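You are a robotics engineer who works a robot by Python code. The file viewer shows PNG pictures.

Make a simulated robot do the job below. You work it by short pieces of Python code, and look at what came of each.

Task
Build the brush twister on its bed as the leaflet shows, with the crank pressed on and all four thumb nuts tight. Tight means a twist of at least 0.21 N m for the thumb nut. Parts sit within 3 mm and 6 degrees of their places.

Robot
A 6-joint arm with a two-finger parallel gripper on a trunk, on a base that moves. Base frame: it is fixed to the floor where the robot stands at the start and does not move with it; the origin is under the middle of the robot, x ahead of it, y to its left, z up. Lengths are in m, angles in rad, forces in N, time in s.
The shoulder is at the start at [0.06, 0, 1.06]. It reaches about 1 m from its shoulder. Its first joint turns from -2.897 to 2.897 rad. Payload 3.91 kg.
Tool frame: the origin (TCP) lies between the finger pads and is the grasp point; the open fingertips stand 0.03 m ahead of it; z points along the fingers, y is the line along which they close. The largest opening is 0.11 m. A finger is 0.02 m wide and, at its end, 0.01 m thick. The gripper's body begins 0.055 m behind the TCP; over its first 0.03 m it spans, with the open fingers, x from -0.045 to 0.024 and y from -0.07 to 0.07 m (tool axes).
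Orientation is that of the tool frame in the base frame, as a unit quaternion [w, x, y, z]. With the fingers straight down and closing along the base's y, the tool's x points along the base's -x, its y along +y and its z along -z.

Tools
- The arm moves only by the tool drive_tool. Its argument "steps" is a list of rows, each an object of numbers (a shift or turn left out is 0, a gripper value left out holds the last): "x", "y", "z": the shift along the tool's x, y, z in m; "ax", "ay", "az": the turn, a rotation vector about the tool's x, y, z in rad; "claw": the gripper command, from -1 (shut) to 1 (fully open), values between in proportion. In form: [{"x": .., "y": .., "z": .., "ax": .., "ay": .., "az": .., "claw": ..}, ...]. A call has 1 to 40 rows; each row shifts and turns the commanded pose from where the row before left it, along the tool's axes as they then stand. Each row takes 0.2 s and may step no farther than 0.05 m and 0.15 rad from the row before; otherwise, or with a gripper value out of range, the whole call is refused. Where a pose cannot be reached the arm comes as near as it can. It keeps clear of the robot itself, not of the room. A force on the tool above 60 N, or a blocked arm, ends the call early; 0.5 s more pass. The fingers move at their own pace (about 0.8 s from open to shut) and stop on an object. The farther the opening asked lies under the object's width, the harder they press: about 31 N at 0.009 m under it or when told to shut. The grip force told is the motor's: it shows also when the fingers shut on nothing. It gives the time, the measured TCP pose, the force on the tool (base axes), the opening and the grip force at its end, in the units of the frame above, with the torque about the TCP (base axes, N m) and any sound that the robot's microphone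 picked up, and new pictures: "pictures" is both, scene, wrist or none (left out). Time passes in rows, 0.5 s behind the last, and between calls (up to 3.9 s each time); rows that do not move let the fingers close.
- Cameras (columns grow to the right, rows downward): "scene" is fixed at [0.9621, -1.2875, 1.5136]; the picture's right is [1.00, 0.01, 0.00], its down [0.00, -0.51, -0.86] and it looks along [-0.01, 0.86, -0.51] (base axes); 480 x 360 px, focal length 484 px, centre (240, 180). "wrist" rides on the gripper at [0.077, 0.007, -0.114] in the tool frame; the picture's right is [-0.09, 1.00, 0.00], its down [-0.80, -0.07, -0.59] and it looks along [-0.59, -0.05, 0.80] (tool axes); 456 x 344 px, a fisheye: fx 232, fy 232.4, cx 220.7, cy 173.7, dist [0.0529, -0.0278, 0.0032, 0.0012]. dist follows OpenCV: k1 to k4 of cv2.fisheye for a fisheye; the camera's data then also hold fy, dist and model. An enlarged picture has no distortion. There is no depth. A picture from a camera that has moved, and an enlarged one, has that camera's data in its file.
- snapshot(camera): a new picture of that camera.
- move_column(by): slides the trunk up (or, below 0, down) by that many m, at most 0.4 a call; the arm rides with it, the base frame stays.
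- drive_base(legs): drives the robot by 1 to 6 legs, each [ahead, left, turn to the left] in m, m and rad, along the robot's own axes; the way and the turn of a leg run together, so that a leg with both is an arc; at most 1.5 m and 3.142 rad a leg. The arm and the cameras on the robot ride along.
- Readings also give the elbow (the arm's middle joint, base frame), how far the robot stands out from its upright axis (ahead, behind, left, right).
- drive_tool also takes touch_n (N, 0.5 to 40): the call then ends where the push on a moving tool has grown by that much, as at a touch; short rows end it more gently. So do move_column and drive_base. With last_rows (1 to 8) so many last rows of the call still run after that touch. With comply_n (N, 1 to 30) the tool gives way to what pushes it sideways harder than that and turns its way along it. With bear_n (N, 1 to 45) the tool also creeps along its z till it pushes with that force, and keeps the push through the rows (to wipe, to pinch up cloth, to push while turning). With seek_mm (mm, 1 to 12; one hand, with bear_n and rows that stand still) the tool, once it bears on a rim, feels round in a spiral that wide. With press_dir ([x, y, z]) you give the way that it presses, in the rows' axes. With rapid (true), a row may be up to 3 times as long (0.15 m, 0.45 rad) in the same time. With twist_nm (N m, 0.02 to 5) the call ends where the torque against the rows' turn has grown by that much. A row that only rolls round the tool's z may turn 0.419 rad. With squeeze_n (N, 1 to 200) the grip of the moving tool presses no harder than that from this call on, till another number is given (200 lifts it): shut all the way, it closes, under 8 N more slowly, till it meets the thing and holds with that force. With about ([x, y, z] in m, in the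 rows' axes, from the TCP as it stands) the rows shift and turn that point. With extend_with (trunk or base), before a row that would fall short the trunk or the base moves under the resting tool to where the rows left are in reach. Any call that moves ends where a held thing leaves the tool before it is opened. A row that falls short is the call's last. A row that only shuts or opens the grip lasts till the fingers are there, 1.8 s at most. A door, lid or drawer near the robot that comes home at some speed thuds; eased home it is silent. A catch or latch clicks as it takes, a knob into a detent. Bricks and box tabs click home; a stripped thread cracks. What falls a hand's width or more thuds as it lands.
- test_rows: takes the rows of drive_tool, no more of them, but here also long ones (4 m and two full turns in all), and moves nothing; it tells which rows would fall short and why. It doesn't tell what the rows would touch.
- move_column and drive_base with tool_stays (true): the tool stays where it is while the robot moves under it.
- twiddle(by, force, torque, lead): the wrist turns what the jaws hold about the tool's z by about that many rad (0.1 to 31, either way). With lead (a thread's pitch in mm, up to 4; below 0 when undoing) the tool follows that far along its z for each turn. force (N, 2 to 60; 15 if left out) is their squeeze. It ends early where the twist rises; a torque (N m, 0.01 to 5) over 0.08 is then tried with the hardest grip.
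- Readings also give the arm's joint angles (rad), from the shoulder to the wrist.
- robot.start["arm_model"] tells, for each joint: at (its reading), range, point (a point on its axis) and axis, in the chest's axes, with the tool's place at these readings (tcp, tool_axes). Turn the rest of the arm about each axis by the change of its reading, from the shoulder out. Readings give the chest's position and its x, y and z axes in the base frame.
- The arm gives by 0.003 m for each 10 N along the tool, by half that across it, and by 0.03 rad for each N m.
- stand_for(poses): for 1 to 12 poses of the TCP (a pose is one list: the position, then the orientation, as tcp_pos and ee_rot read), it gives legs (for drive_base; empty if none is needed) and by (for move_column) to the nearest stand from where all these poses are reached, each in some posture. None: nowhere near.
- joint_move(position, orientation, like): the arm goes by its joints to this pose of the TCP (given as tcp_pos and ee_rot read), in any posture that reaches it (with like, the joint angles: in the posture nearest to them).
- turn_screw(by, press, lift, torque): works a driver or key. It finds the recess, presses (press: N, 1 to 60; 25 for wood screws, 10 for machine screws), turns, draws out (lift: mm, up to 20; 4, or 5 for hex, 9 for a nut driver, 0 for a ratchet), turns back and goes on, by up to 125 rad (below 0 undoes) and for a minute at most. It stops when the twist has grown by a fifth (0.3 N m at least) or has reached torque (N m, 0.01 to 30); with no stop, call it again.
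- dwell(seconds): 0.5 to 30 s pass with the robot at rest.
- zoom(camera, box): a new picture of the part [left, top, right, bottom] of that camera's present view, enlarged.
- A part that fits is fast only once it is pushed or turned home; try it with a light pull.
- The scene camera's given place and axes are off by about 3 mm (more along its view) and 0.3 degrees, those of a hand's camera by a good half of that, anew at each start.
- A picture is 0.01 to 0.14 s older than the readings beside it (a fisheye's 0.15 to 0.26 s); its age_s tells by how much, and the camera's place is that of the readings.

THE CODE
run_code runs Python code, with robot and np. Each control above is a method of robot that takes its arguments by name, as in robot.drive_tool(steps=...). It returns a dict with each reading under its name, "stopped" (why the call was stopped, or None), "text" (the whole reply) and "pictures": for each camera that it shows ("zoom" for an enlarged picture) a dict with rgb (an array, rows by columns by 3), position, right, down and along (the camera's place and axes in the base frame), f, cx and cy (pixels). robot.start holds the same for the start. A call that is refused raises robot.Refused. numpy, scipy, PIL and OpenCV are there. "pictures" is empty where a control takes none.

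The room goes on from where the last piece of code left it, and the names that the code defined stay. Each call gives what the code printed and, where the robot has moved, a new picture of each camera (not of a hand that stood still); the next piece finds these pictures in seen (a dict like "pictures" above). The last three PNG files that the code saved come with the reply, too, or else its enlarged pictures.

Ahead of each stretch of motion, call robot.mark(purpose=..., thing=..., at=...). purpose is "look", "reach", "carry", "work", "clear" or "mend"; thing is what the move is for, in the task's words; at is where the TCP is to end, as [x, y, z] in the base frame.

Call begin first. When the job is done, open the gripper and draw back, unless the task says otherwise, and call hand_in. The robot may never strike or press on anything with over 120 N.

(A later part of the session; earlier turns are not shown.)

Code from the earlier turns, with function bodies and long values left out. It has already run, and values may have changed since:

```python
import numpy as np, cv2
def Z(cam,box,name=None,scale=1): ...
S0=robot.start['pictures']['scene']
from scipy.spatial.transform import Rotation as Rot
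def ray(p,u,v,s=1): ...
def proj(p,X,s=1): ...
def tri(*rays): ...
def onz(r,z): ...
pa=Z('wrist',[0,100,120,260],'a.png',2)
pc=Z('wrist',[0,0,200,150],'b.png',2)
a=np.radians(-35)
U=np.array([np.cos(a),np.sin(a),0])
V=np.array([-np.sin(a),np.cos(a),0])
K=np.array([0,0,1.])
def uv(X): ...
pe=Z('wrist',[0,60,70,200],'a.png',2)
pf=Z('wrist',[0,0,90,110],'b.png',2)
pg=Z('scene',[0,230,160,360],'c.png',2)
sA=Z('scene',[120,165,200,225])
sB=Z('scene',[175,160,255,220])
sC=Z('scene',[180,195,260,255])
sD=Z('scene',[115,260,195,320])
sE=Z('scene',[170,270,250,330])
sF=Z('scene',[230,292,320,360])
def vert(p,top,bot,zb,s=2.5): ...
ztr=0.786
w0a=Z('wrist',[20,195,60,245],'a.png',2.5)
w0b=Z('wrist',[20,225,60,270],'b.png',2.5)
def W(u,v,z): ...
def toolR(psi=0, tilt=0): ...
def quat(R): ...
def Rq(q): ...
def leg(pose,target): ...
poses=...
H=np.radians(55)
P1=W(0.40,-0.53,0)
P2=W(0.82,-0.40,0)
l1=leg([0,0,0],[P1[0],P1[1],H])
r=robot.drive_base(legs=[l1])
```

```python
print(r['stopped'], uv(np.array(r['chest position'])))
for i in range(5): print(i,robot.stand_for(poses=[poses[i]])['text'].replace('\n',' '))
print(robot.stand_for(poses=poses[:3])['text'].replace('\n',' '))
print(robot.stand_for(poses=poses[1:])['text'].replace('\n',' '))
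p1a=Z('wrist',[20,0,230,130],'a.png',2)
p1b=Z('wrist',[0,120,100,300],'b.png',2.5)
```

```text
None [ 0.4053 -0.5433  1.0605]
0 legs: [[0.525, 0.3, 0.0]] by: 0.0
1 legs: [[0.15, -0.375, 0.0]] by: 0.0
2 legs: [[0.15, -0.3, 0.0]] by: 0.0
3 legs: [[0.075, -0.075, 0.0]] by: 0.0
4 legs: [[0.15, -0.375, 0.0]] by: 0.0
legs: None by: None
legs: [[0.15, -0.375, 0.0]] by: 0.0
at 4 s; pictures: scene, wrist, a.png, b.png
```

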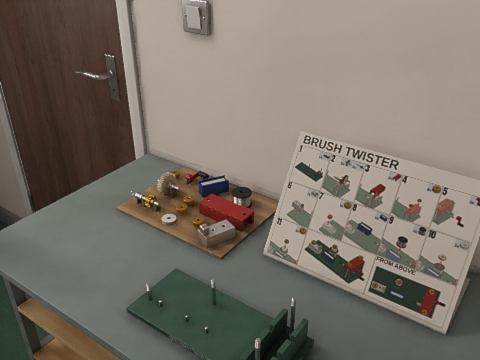

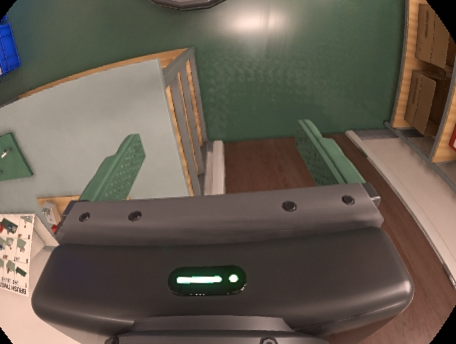

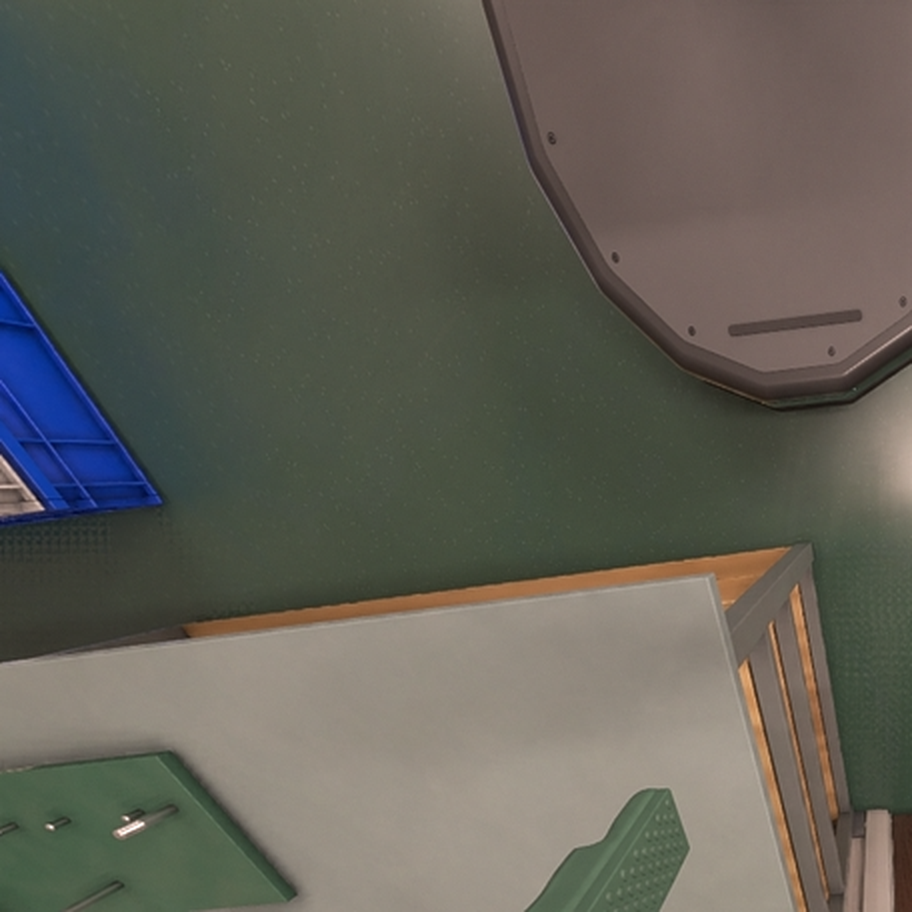

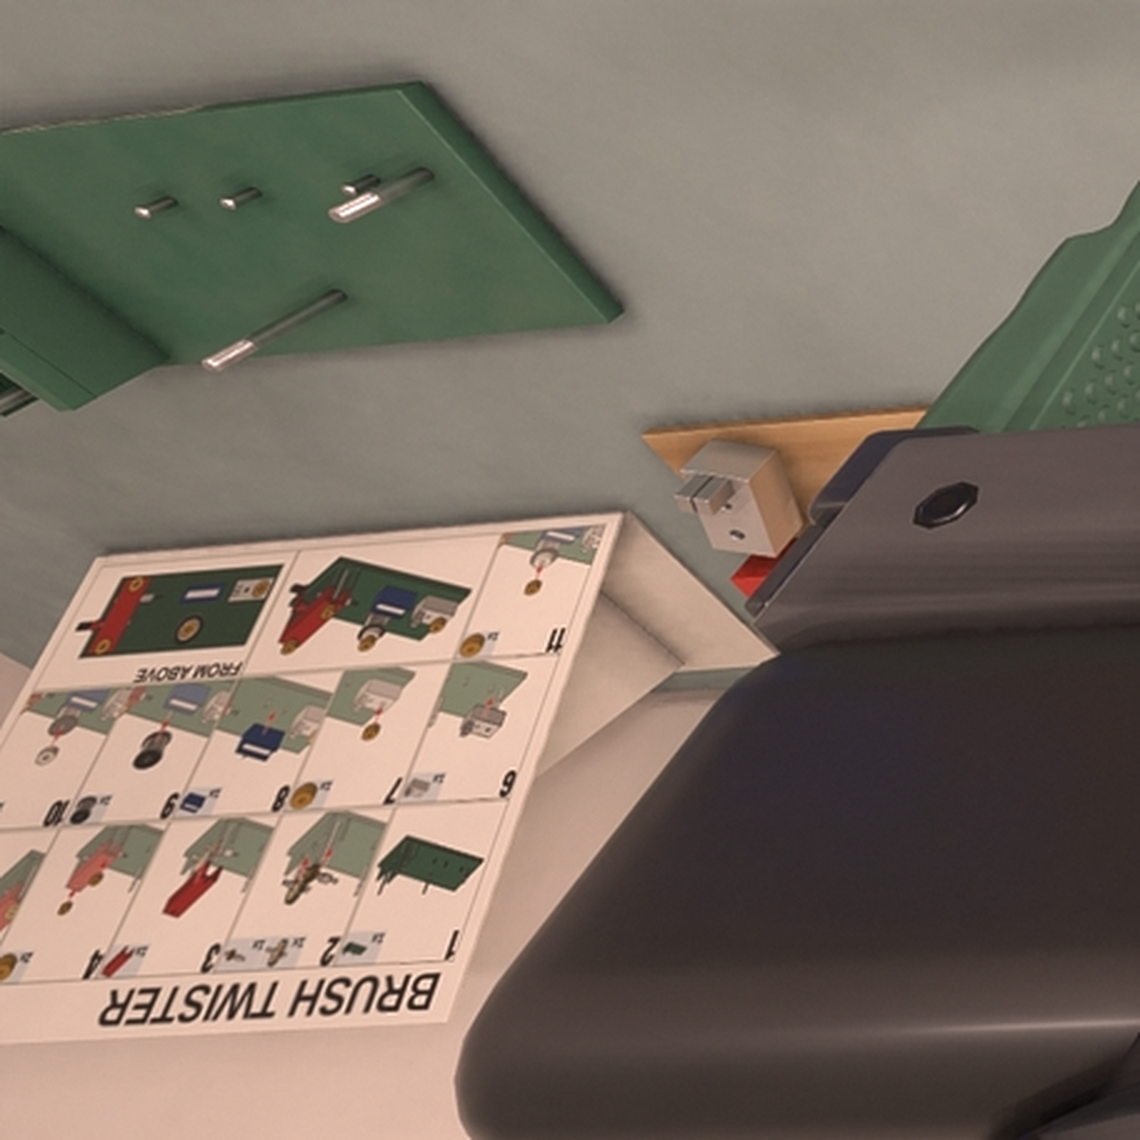

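```python
print(uv(onz(ray(p1a,810,543,2),0)),uv(onz(ray(p1a,186,624,2),0)),uv(onz(ray(p1a,712,576,2),0.78)),uv(onz(ray(p1a,162,503,2),0)))
for z in (0.83,0.85,0.9):
  for ps in (0,0.5,-0.5):
    print(z,ps,robot.stand_for(poses=[list(W(0.644,0.402,z))+quat(toolR(ps))])['text'].replace('\n',' '))
p1c=Z('wrist',[0,120,45,185],'a.png',2.5)
p1d=Z('wrist',[30,190,75,235],'b.png',2.5)
```

```text
[ 0.4645 -0.082   0.    ] [ 1.7139 -0.0667  0.    ] [ 0.4454 -0.1358  0.78  ] [ 1.596  -0.2548  0.    ]
0.83 0 legs: [[0.525, 0.3, 0.0]] by: 0.0
0.83 0.5 legs: [[0.525, 0.3, 0.0]] by: 0.0
0.83 -0.5 legs: [[0.525, 0.3, 0.0]] by: 0.0
0.85 0 legs: [[0.525, 0.3, 0.0]] by: 0.0
0.85 0.5 legs: [[0.525, 0.3, 0.0]] by: 0.0
0.85 -0.5 legs: [[0.525, 0.3, 0.0]] by: 0.0
0.9 0 legs: [[0.6, 0.3, 0.0]] by: 0.0
0.9 0.5 legs: [[0.6, 0.3, 0.0]] by: 0.0
0.9 -0.5 legs: [[0.6, 0.3, 0.0]] by: 0.0
at 4 s; pictures: scene, wrist, a.png, b.png
```

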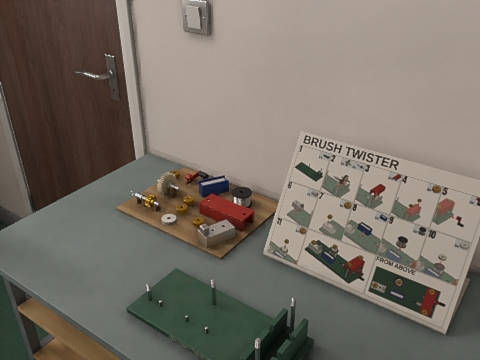

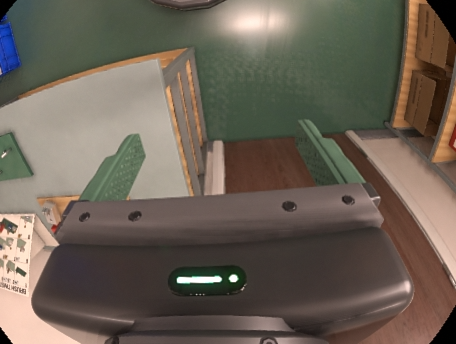

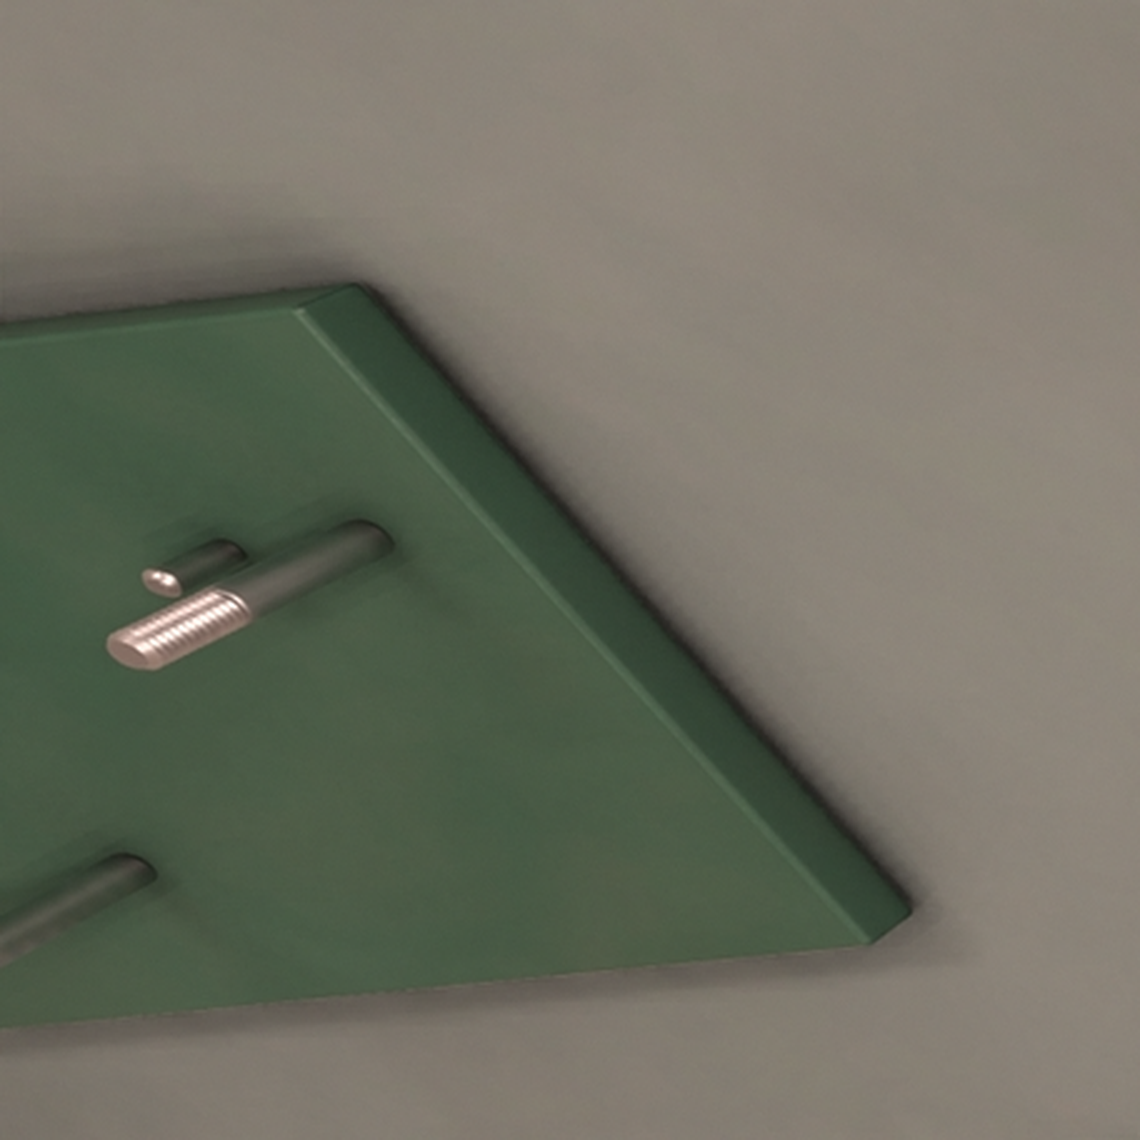

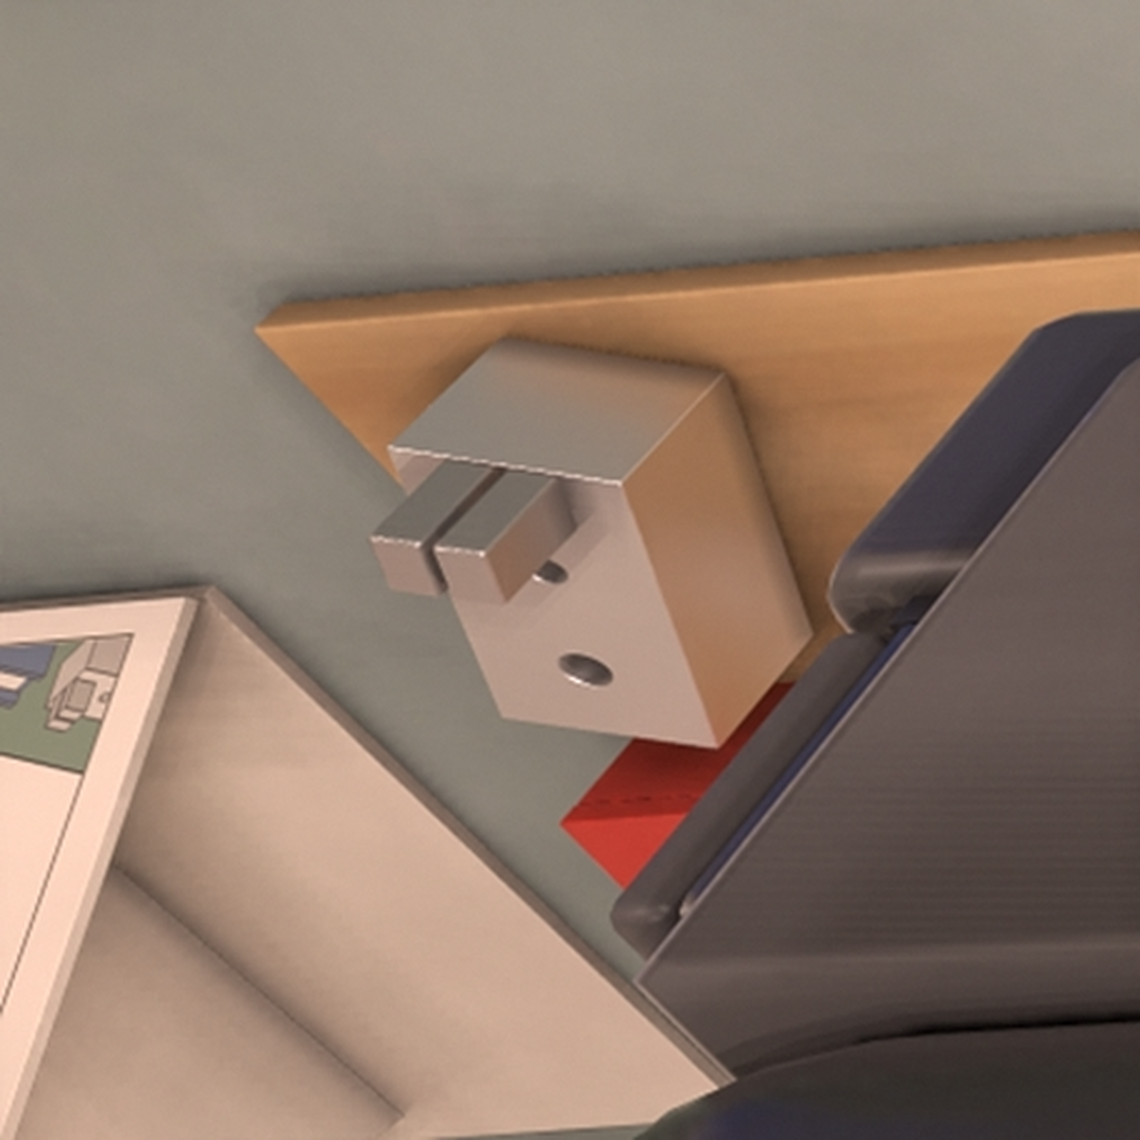

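```python
c=r['chest position']; hd=np.arctan2(r['chest axes'][0][1],r['chest axes'][0][0])
P2=W(0.77,-0.392,0)
l2=leg([c[0],c[1],hd],[P2[0],P2[1],H]);print(l2)
robot.mark(purpose='reach',thing='big gear',at=list(W(0.687,0.038,1.128)))
r=robot.drive_base(legs=[l2]); print(r['text']); print(uv(np.array(r['chest position'])),uv(np.array(r['tcp_pos'])))
```

```text
[0.15353278646140187, -0.3637490701445301, 0.012394991375906161]
t: 6.3
tcp_pos: [0.5789, -0.3556, 1.1281]
ee_rot: [0.0, -0.464, 0.886, -0.001]
force: [0.3, -0.2, 0.5]
wrist_torque: [0.02, -0.01, 0.01]
finger_gap: 0.1099
gripper_force: 0.0
joint angles: [-0.394, 0.223, 0.0, 1.66, 0.0, 1.26, 0.394]
elbow: [0.4476, -0.6614, 1.4875]
trunk travel left (down, up): [-0.475, 0.065]
robot x, y, heading: [0.4025, -0.7543, 0.969]
stands out: [0.477, 0.28, 0.28, 0.28]
chest position: [0.4032, -0.7559, 1.0599]
chest axes: [[0.569, 0.8223, -0.0003], [-0.8223, 0.569, -0.0007], [-0.0005, 0.0006, 1.0]]
[ 0.7638 -0.3879  1.0599] [0.6782 0.0408 1.1281]
at 6 s; pictures: scene, wrist
```

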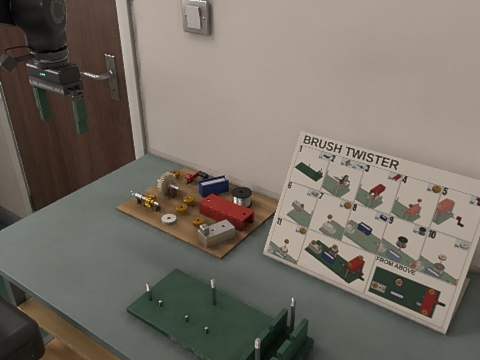

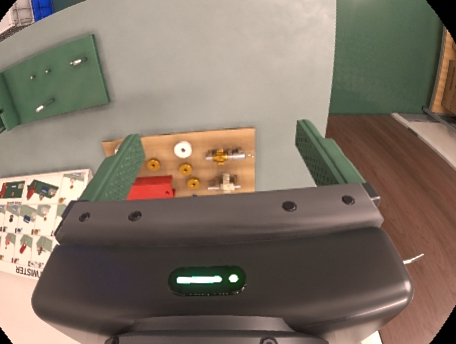

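```python
r2=r
p2a=Z('wrist',[200,140,260,200],'a.png',2.5)
p2b=Z('wrist',[135,138,205,200],'b.png',2.5)
p2c=Z('wrist',[20,35,110,125],'c.png',2.5)
print(p2a['f'],p2b['f'],p2c['f'])
```

```text
1701.1 1427.3 553.8
at 6 s; pictures: a.png, b.png, c.png
```

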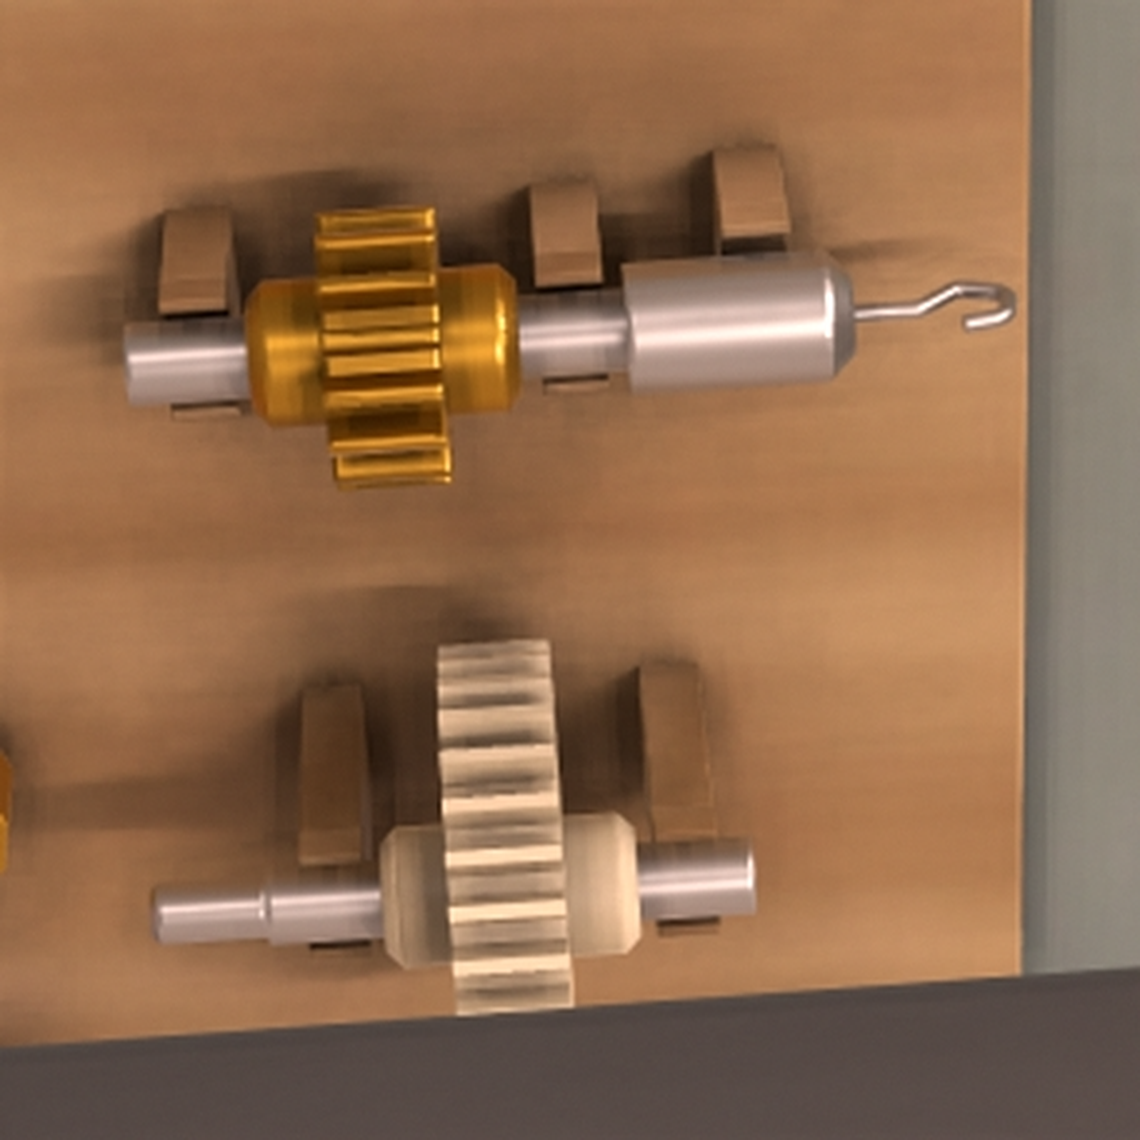

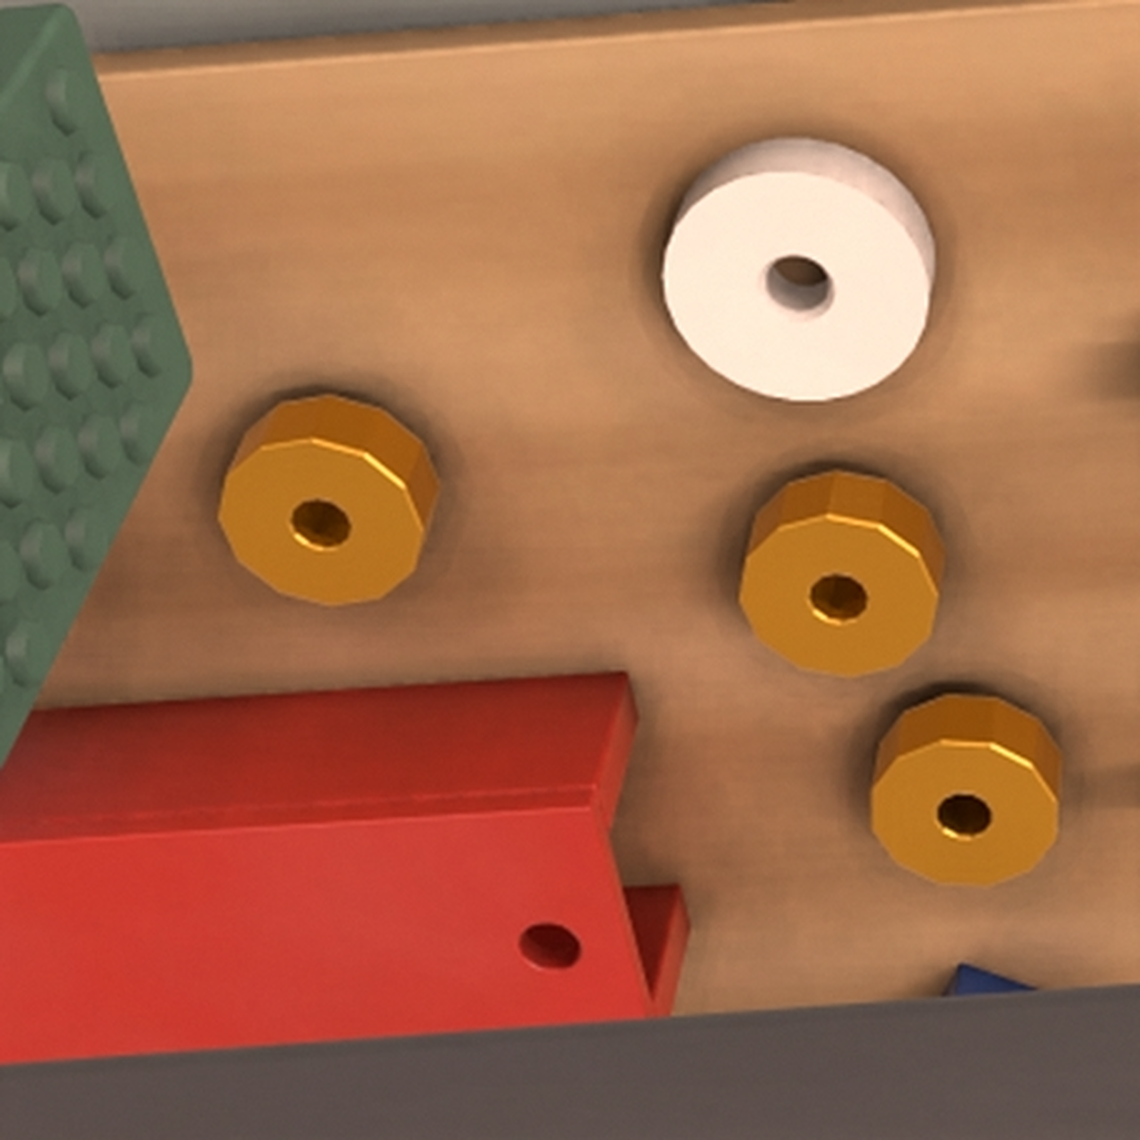

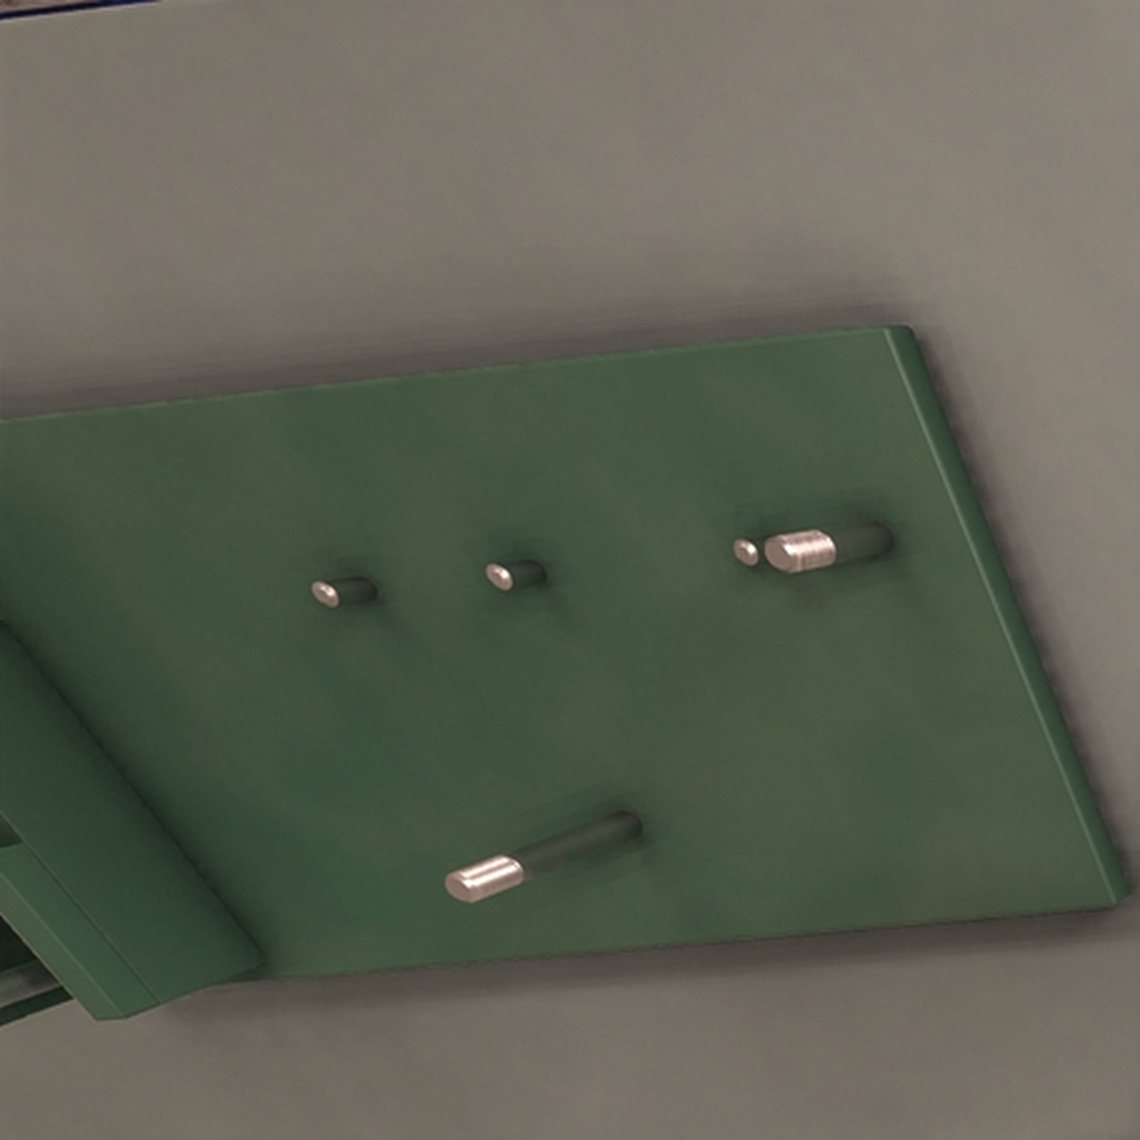

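```python
from scipy.optimize import least_squares
OBS=[]  # (pose id, cam dict, name, u, v, sigma px)
def cam_only(p): return {k:v for k,v in p.items() if k!='rgb'}
def add(pid,p,s=2.5,sig=2.0,**pts):
    for n,(u,v) in pts.items(): OBS.append((pid,cam_only(p),n,u/s,v/s,sig/s))
add('S',sA,nut1=(823,111),nut2=(1035,501),nut3=(927,630),washer=(731,796),nut4=(1175,824),gearend=(884,355),pinend=(588,594))
add('S',sB,nut2=(210,575),nut3=(102,706),spool=(999,477),covh1=(508,592),covh2=(1042,812),cov4=(552,507),cov1=(360,641),bl1=(349,313),bl2=(745,228),bl3=(806,298),bl4=(406,392),bl4b=(415,561),handle=(488,244))
add('S',sC,nut4=(275,374),blkH=(653,465),blkh=(495,526),blk1=(693,369),blk2=(822,488),blk3=(398,653),blk4=(274,530),blk3b=(404,798),cov1=(285,117),cov2=(930,388),cov3=(1117,240),cov1b=(294,277),covh1=(433,66),covh2=(967,287))
add('S',sD,studA=(501,350),pin1=(683,611),pin2=(1076,838),bedFL=(172,716),bedBL=(916,122))
add('S',sE,studS=(651,147),pin2=(252,688),pin3=(551,860))
add('S',sF,studR=(852,75),studN=(376,627),wiBL=(713,211),wiBR=(771,240),woBL=(984,346),woBR=(1045,376),bedBR=(1119,631),wiFL=(141,866))
add('w0',w0a,studA=(489,471),pin1=(617,437),pin2=(618,629),pin3=(618,753),studS=(798,968),bedFL=(411,143),wiFL=(297,1080))
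add('w0',w0b,studN=(286,833),wiFL=(401,573),studS=(860,470),pin3=(696,272))
add('w1',p1c,studA=(127,653),pin1=(157,583),bedFL=(297,309),bedBL=(870,944))
add('w1',p1d,blkH=(586,669),blk1=(718,748),blk2=(503,716),blk3=(389,447),blk4=(623,484),cov2=(560,823),blk3b=(506,339))
add('w2',p2a,sig=3,gearend=(156,915),pinend=(129,363))
add('w2',p2b,washer=(799,287),nut4=(321,524),nut3=(838,599),nut2=(964,816),covh1=(549,946),cov1=(593,805),cov1b=(627,672),bl4b=(961,964))
add('w2',p2c,studA=(778,553),pin1=(742,551),pin2=(496,576),pin3=(322,594),studS=(458,887),bedFL=(886,329),bedBL=(1117,905),wiBL=(125,1017),wiBR=(97,1020))
CAL={'S':np.zeros(6),'W':np.zeros(6)};PT={};PE={}
def camR(p):
    R=np.stack([p['right'],p['down'],p['along']],1);u_,_,v_=np.linalg.svd(R);return u_@v_
def corr(p,pid=None,cal=None,pe=None):
    cal=cal or CAL; pe=PE if pe is None else pe
    sc=np.linalg.norm(p['position']-S0['position'])<1e-3
    d=cal['S' if sc else 'W']; R=camR(p); pos=p['position']+R@d[:3]; R=R@Rot.from_rotvec(d[3:]).as_matrix()
    if pid in pe:
        e=pe[pid]; pos=pos+e[:3]; R=Rot.from_rotvec(e[3:]).as_matrix()@R
    q=dict(p); q.update(position=pos,right=R[:,0],down=R[:,1],along=R[:,2]); return q
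EXTRA=[]
def BA(show=True):
    global PE
    from collections import defaultdict
    g=defaultdict(list)
    for o in OBS: g[o[2]].append(o)
    names=[n for n in g if len({o[0] for o in g[n]})>1]
    pids=sorted({o[0] for o in OBS if o[0]!='S'})
    X0=[PT[n] if n in PT else tri(*[ray(corr(o[1]),o[3],o[4]) for o in g[n]])[0] for n in names]
    x0=np.concatenate([CAL['S'],CAL['W']]+[PE.get(i,np.zeros(6)) for i in pids]+X0)
    ob=[o for n in names for o in g[n]]
    ix=np.array([names.index(o[2]) for o in ob]); ip=np.array([-1 if o[0]=='S' else pids.index(o[0]) for o in ob])
    Rc=np.array([camR(o[1]) for o in ob]);pc_=np.array([o[1]['position'] for o in ob]);f=np.array([o[1]['f'] for o in ob])
    xy=np.array([[o[3]-o[1]['cx'],o[4]-o[1]['cy']] for o in ob]);sg=np.array([o[5] for o in ob]);n0=12+6*len(pids)
    def res(x,raw=False):
        e=np.vstack([x[12:n0].reshape(-1,6),np.zeros(6)])[ip]; d=np.where((ip<0)[:,None],x[:6],x[6:12])
        pos=pc_+np.einsum('nij,nj->ni',Rc,d[:,:3])+e[:,:3]
        R=Rot.from_rotvec(e[:,3:]).as_matrix()@Rc@Rot.from_rotvec(d[:,3:]).as_matrix()
        P=x[n0:].reshape(-1,3); c=np.einsum('nji,nj->ni',R,P[ix]-pos)
        rr=(c[:,:2]/c[:,2:]*f[:,None]-xy)/sg[:,None]
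        if raw: return rr
        pri=[x[:6]/[.003,.003,.006,.005,.005,.005],x[6:12]/[.0017,.0017,.003,.003,.003,.003],(x[12:n0].reshape(-1,6)/[.0005,.0005,.0005,.0007,.0007,.0007]).ravel()]
        D=dict(zip(names,P))
        ex=[np.atleast_1d(fn(D,x)) for fn in EXTRA]
        return np.concatenate([rr.ravel()]+pri+ex)
    s=least_squares(res,x0,loss='soft_l1',f_scale=2,x_scale=1e-3)
    x=s.x;CAL['S']=x[:6];CAL['W']=x[6:12];PE={i:x[12+6*k:18+6*k] for k,i in enumerate(pids)}
    PT.update(zip(names,x[n0:].reshape(-1,3)))
    C=np.sqrt(np.diag(np.linalg.inv(s.jac.T@s.jac)))
    rr=res(x,True)
    print('rms',rr.std().round(2),'S',CAL['S']*1e3,'\nW',CAL['W']*1e3,'+-',C[6:12]*1e3)
    print('outl',[(o[0],o[2],r_.round(1)) for o,r_ in zip(ob,rr) if np.abs(r_).max()>2.2])
    if show:
        for k,n in enumerate(names):
            if show is True or n in show: print(n,uv(PT[n]),(C[n0+3*k:n0+3*k+3]*1e3).round(1))
        print({i:(e*1e3).round(1).tolist() for i,e in list(PE.items())[-4:]})
BA()
```

```text
rms 0.32 S [-3.4626 -0.5697  3.1587  3.4895 -5.7332  0.8781] 
W [ 1.4099 -0.1043 -0.1452 -0.3469  1.0473  4.3174] +- [1.2719 1.498  2.3506 1.7304 1.8225 1.8861]
outl []
nut2 [0.7638 0.3105 0.8105] [1.5 2.  3.5]
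nut3 [0.7761 0.2677 0.8103] [1.4 1.8 3.4]
washer [0.7741 0.219  0.8019] [1.4 1.7 3.3]
nut4 [0.8492 0.2479 0.8101] [1.4 1.6 3.2]
gearend [0.7291 0.3106 0.8287] [1.5 2.1 3.5]
pinend [0.7243 0.2372 0.8143] [1.4 1.9 3.4]
covh1 [0.8278 0.3174 0.8271] [1.6 1.8 3.3]
cov1 [0.8156 0.2916 0.8257] [1.5 1.7 3.3]
bl4b [0.773  0.3559 0.7933] [1.6 2.1 3.6]
blkH [0.9257 0.2525 0.8205] [1.5 1.5 3. ]
blk1 [0.9145 0.2781 0.8203] [1.6 1.5 3. ]
blk2 [0.9513 0.2641 0.82  ] [1.6 1.5 3. ]
blk3 [0.9234 0.19   0.8201] [1.5 1.5 2.9]
blk4 [0.8865 0.2039 0.82  ] [1.5 1.5 2.9]
blk3b [0.9229 0.1904 0.7911] [1.5 1.5 2.9]
cov2 [0.9535 0.2912 0.8251] [1.6 1.5 3. ]
cov1b [0.816  0.2914 0.7926] [1.5 1.8 3.4]
studA [ 0.9411 -0.015   0.8426] [1.3 1.6 2.6]
pin1 [ 0.9707 -0.0148  0.8118] [1.3 1.6 2.7]
pin2 [ 1.0407 -0.015   0.8119] [1.4 1.7 2.7]
bedFL [ 0.9171 -0.0587  0.7973] [1.4 1.6 2.6]
bedBL [0.9167 0.0894 0.7971] [1.4 1.5 2.8]
studS [1.0556 0.0516 0.8629] [1.4 1.6 2.7]
pin3 [ 1.0904 -0.0151  0.812 ] [1.4 1.7 2.8]
studN [ 1.2252 -0.0443  0.8952] [1.6 2.  2.8]
wiBL [1.1984 0.0828 0.8453] [1.6 1.8 2.8]
wiBR [1.2078 0.083  0.845 ] [1.7 1.8 2.8]
wiFL [ 1.1986 -0.0563  0.8454] [1.5 1.9 2.8]
{'w0': [0.2, 0.1, 0.2, -0.0, -0.4, 0.3], 'w1': [-0.2, -0.6, -0.1, -0.4, 0.2, -0.9], 'w2': [0.1, 0.4, -0.1, 0.2, 0.1, 0.4]}
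at 6 s; pictures: none, as the robot has not moved
```

```python
from scipy.spatial.transform import Slerp
from scipy.ndimage import gaussian_filter1d
ST={}
def upd(r):
    ST['p']=np.array(r['tcp_pos']);ST['R']=Rq(r['ee_rot']);ST['r']=r;return r
upd(r2)
def claw(g): return float(np.clip(2*g/0.11-1,-1,1))
def rows_from(poses,p=None,R=None):
    p=ST['p'] if p is None else p;R=ST['R'] if R is None else R;rows=[]
    for q,Q,c in poses:
        d=R.T@(q-p);w=Rot.from_matrix(R.T@Q).as_rotvec()
        row=dict(zip(['x','y','z','ax','ay','az'],map(float,np.r_[d,w])))
        if c is not None: row['claw']=c
        rows.append(row);p,R=q,Q
    return rows
def plan(wps,gap=None,vmax=0.045,wmax=0.14,blend=0.02,ramp=2.0,gapfrom=0.0):
    # wps: list of (uvz, R or None); rounded corners, eased ends
    P=[ST['p']]+[W(*w[0]) for w in wps];Rs=[ST['R']]
    for w in wps: Rs.append(Rs[-1] if w[1] is None else w[1])
    L=[max(np.linalg.norm(P[i+1]-P[i])/vmax,np.linalg.norm(Rot.from_matrix(Rs[i].T@Rs[i+1]).as_rotvec())/wmax,1e-4) for i in range(len(wps))]
    S=np.r_[0,np.cumsum(L)];T=S[-1];sl=Slerp(S,Rot.from_matrix(np.array(Rs)));P=np.array(P)
    n=int(np.ceil(T+ramp*0.75)) if T>1 else 2
    v=np.minimum(1,np.minimum(np.arange(1,n+1),np.arange(n,0,-1))/(ramp+0.5)) if T>1 else np.ones(n)
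    while v.sum()<T:
        n+=1;v=np.minimum(1,np.minimum(np.arange(1,n+1),np.arange(n,0,-1))/(ramp+0.5))
    ss=np.cumsum(v)/v.sum()*T;out=[]
    for s in ss:
        s=min(s,T);h=min(blend/vmax,s,T-s);q=np.clip(s+np.linspace(-h,h,9),0,T)
        pos=np.array([np.interp(q,S,P[:,k]).mean() for k in range(3)])
        out.append((pos,sl([s]).as_matrix()[0],claw(gap) if gap is not None and s>=gapfrom*T else None))
    return rows_from(out)
def brief(r):
    R=Rq(r['ee_rot']);f=-R[:,0];z=R[:,2]
    F=np.array(r['force']);T=np.array(r['wrist_torque'])
    extra=[l for l in r['text'].split('\n') if l.split(':')[0] not in ('t','tcp_pos','ee_rot','force','wrist_torque','finger_gap','gripper_force','joint angles','elbow','trunk travel left (down, up)','robot x, y, heading','stands out','chest position','chest axes')]
    print('t',r['t'],'uvz',uv(np.array(r['tcp_pos'])),'psi %.2f'%np.degrees(np.arctan2(-f@U,f@V)),'lean(u,v) %.2f %.2f'%(np.degrees(z@U),np.degrees(z@V)),'F',uv(F).round(1),'T',uv(T).round(2),'gap',r['finger_gap'],'grip',r['gripper_force'],'stop',r['stopped'],extra)
def run(rows,**k):
    r=upd(robot.drive_tool(steps=rows,**k));brief(r);return r
def mark(purpose,thing,p): robot.mark(purpose=purpose,thing=thing,at=[float(x) for x in W(*p)])
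R0=toolR(0)
for p,R in [((0.684,0.31,0.93),R0),((0.684,0.31,0.87),R0),((0.636,0.396,0.83),R0),((0.636,0.396,0.92),R0),((0.88,0.392,0.84),R0),((0.88,0.392,0.93),R0),((0.69,0.415,0.84),R0),((1.3,0.03,0.87),R0)]:
    print(p,robot.test_rows(steps=plan([(p,R)]))['text'])
```

```text
(0.684, 0.31, 0.93) every row is in reach
(0.684, 0.31, 0.87) every row is in reach
(0.636, 0.396, 0.83) every row is in reach
(0.636, 0.396, 0.92) every row is in reach
(0.88, 0.392, 0.84) every row is in reach
(0.88, 0.392, 0.93) every row is in reach
(0.69, 0.415, 0.84) every row is in reach
(1.3, 0.03, 0.87) every row is in reach
at 6 s; pictures: scene, wrist
```

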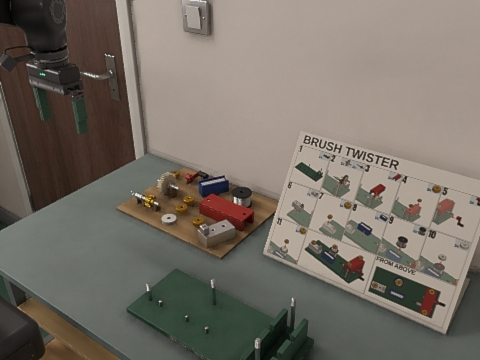

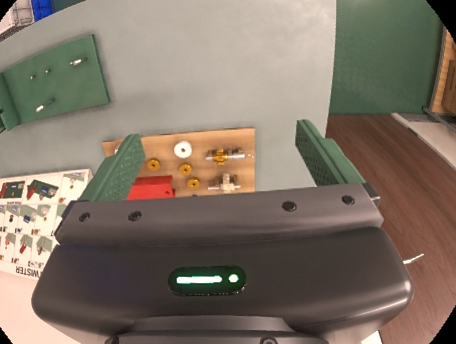

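```python
fo1=Z('wrist',[110,120,170,180]);fo2=Z('wrist',[280,105,340,165])
mark('reach','big gear',(0.684,0.3106,0.915))
r=run(plan([((0.684,0.29,0.96),R0),((0.684,0.3106,0.915),R0)],gap=0.036))
print(r['text'])
```

```text
t 9.4 uvz [0.6829 0.3101 0.9159] psi 0.28 lean(u,v) -0.26 0.00 F [ 0.6 -0.  -0.1] T [ 0.02 -0.01 -0.01] gap 0.0359 grip 0.1 stop None ["joints allow a turn about the tool's z of: [2.793, -3.142]"]
t: 9.4
tcp_pos: [0.7373, -0.1377, 0.9159]
ee_rot: [-0.001, -0.464, 0.886, 0.002]
force: [0.5, -0.4, -0.1]
wrist_torque: [0.01, -0.02, -0.01]
finger_gap: 0.0359
gripper_force: 0.1
joint angles: [-0.222, 1.018, 0.0, 1.018, 0.005, 1.101, 0.218]
elbow: [0.5649, -0.3932, 1.3293]
joints allow a turn about the tool's z of: [2.793, -3.142]
trunk travel left (down, up): [-0.475, 0.065]
robot x, y, heading: [0.4026, -0.7543, 0.969]
stands out: [0.745, 0.28, 0.28, 0.28]
chest position: [0.4044, -0.7536, 1.0591]
chest axes: [[0.569, 0.8223, -0.0018], [-0.8223, 0.569, -0.0004], [0.0007, 0.0017, 1.0]]
at 9 s; pictures: scene, wrist, 076_zoom.png, 077_zoom.png
```

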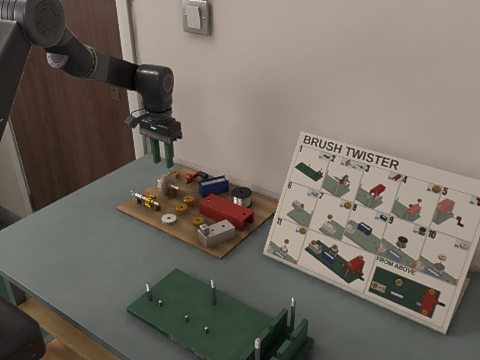

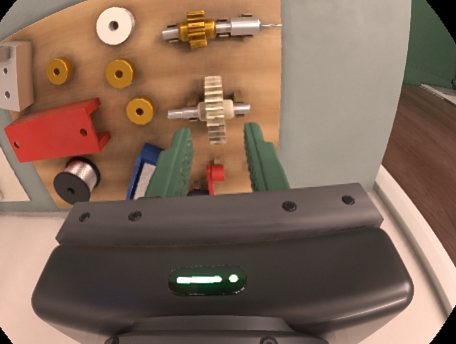

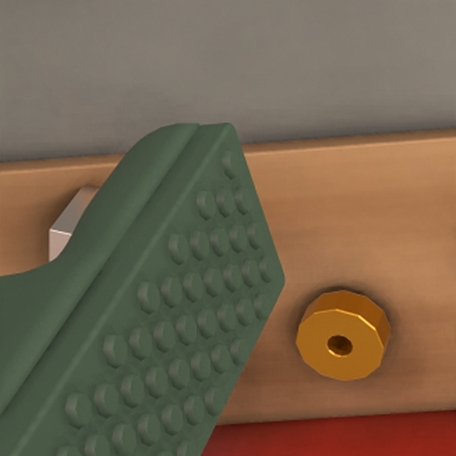

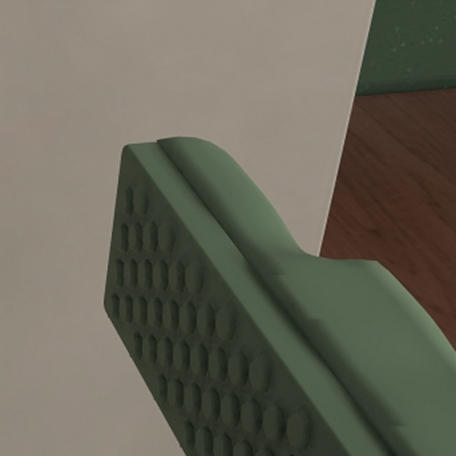

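```python
r3=r
p3a=Z('wrist',[160,65,270,165],'a.png',2.5)
p3b=Z('wrist',[155,0,285,70],'b.png',2.5)
p3c=Z('wrist',[40,5,160,130],'c.png',2.5)
```

```text
at 9 s; pictures: a.png, b.png, c.png
```

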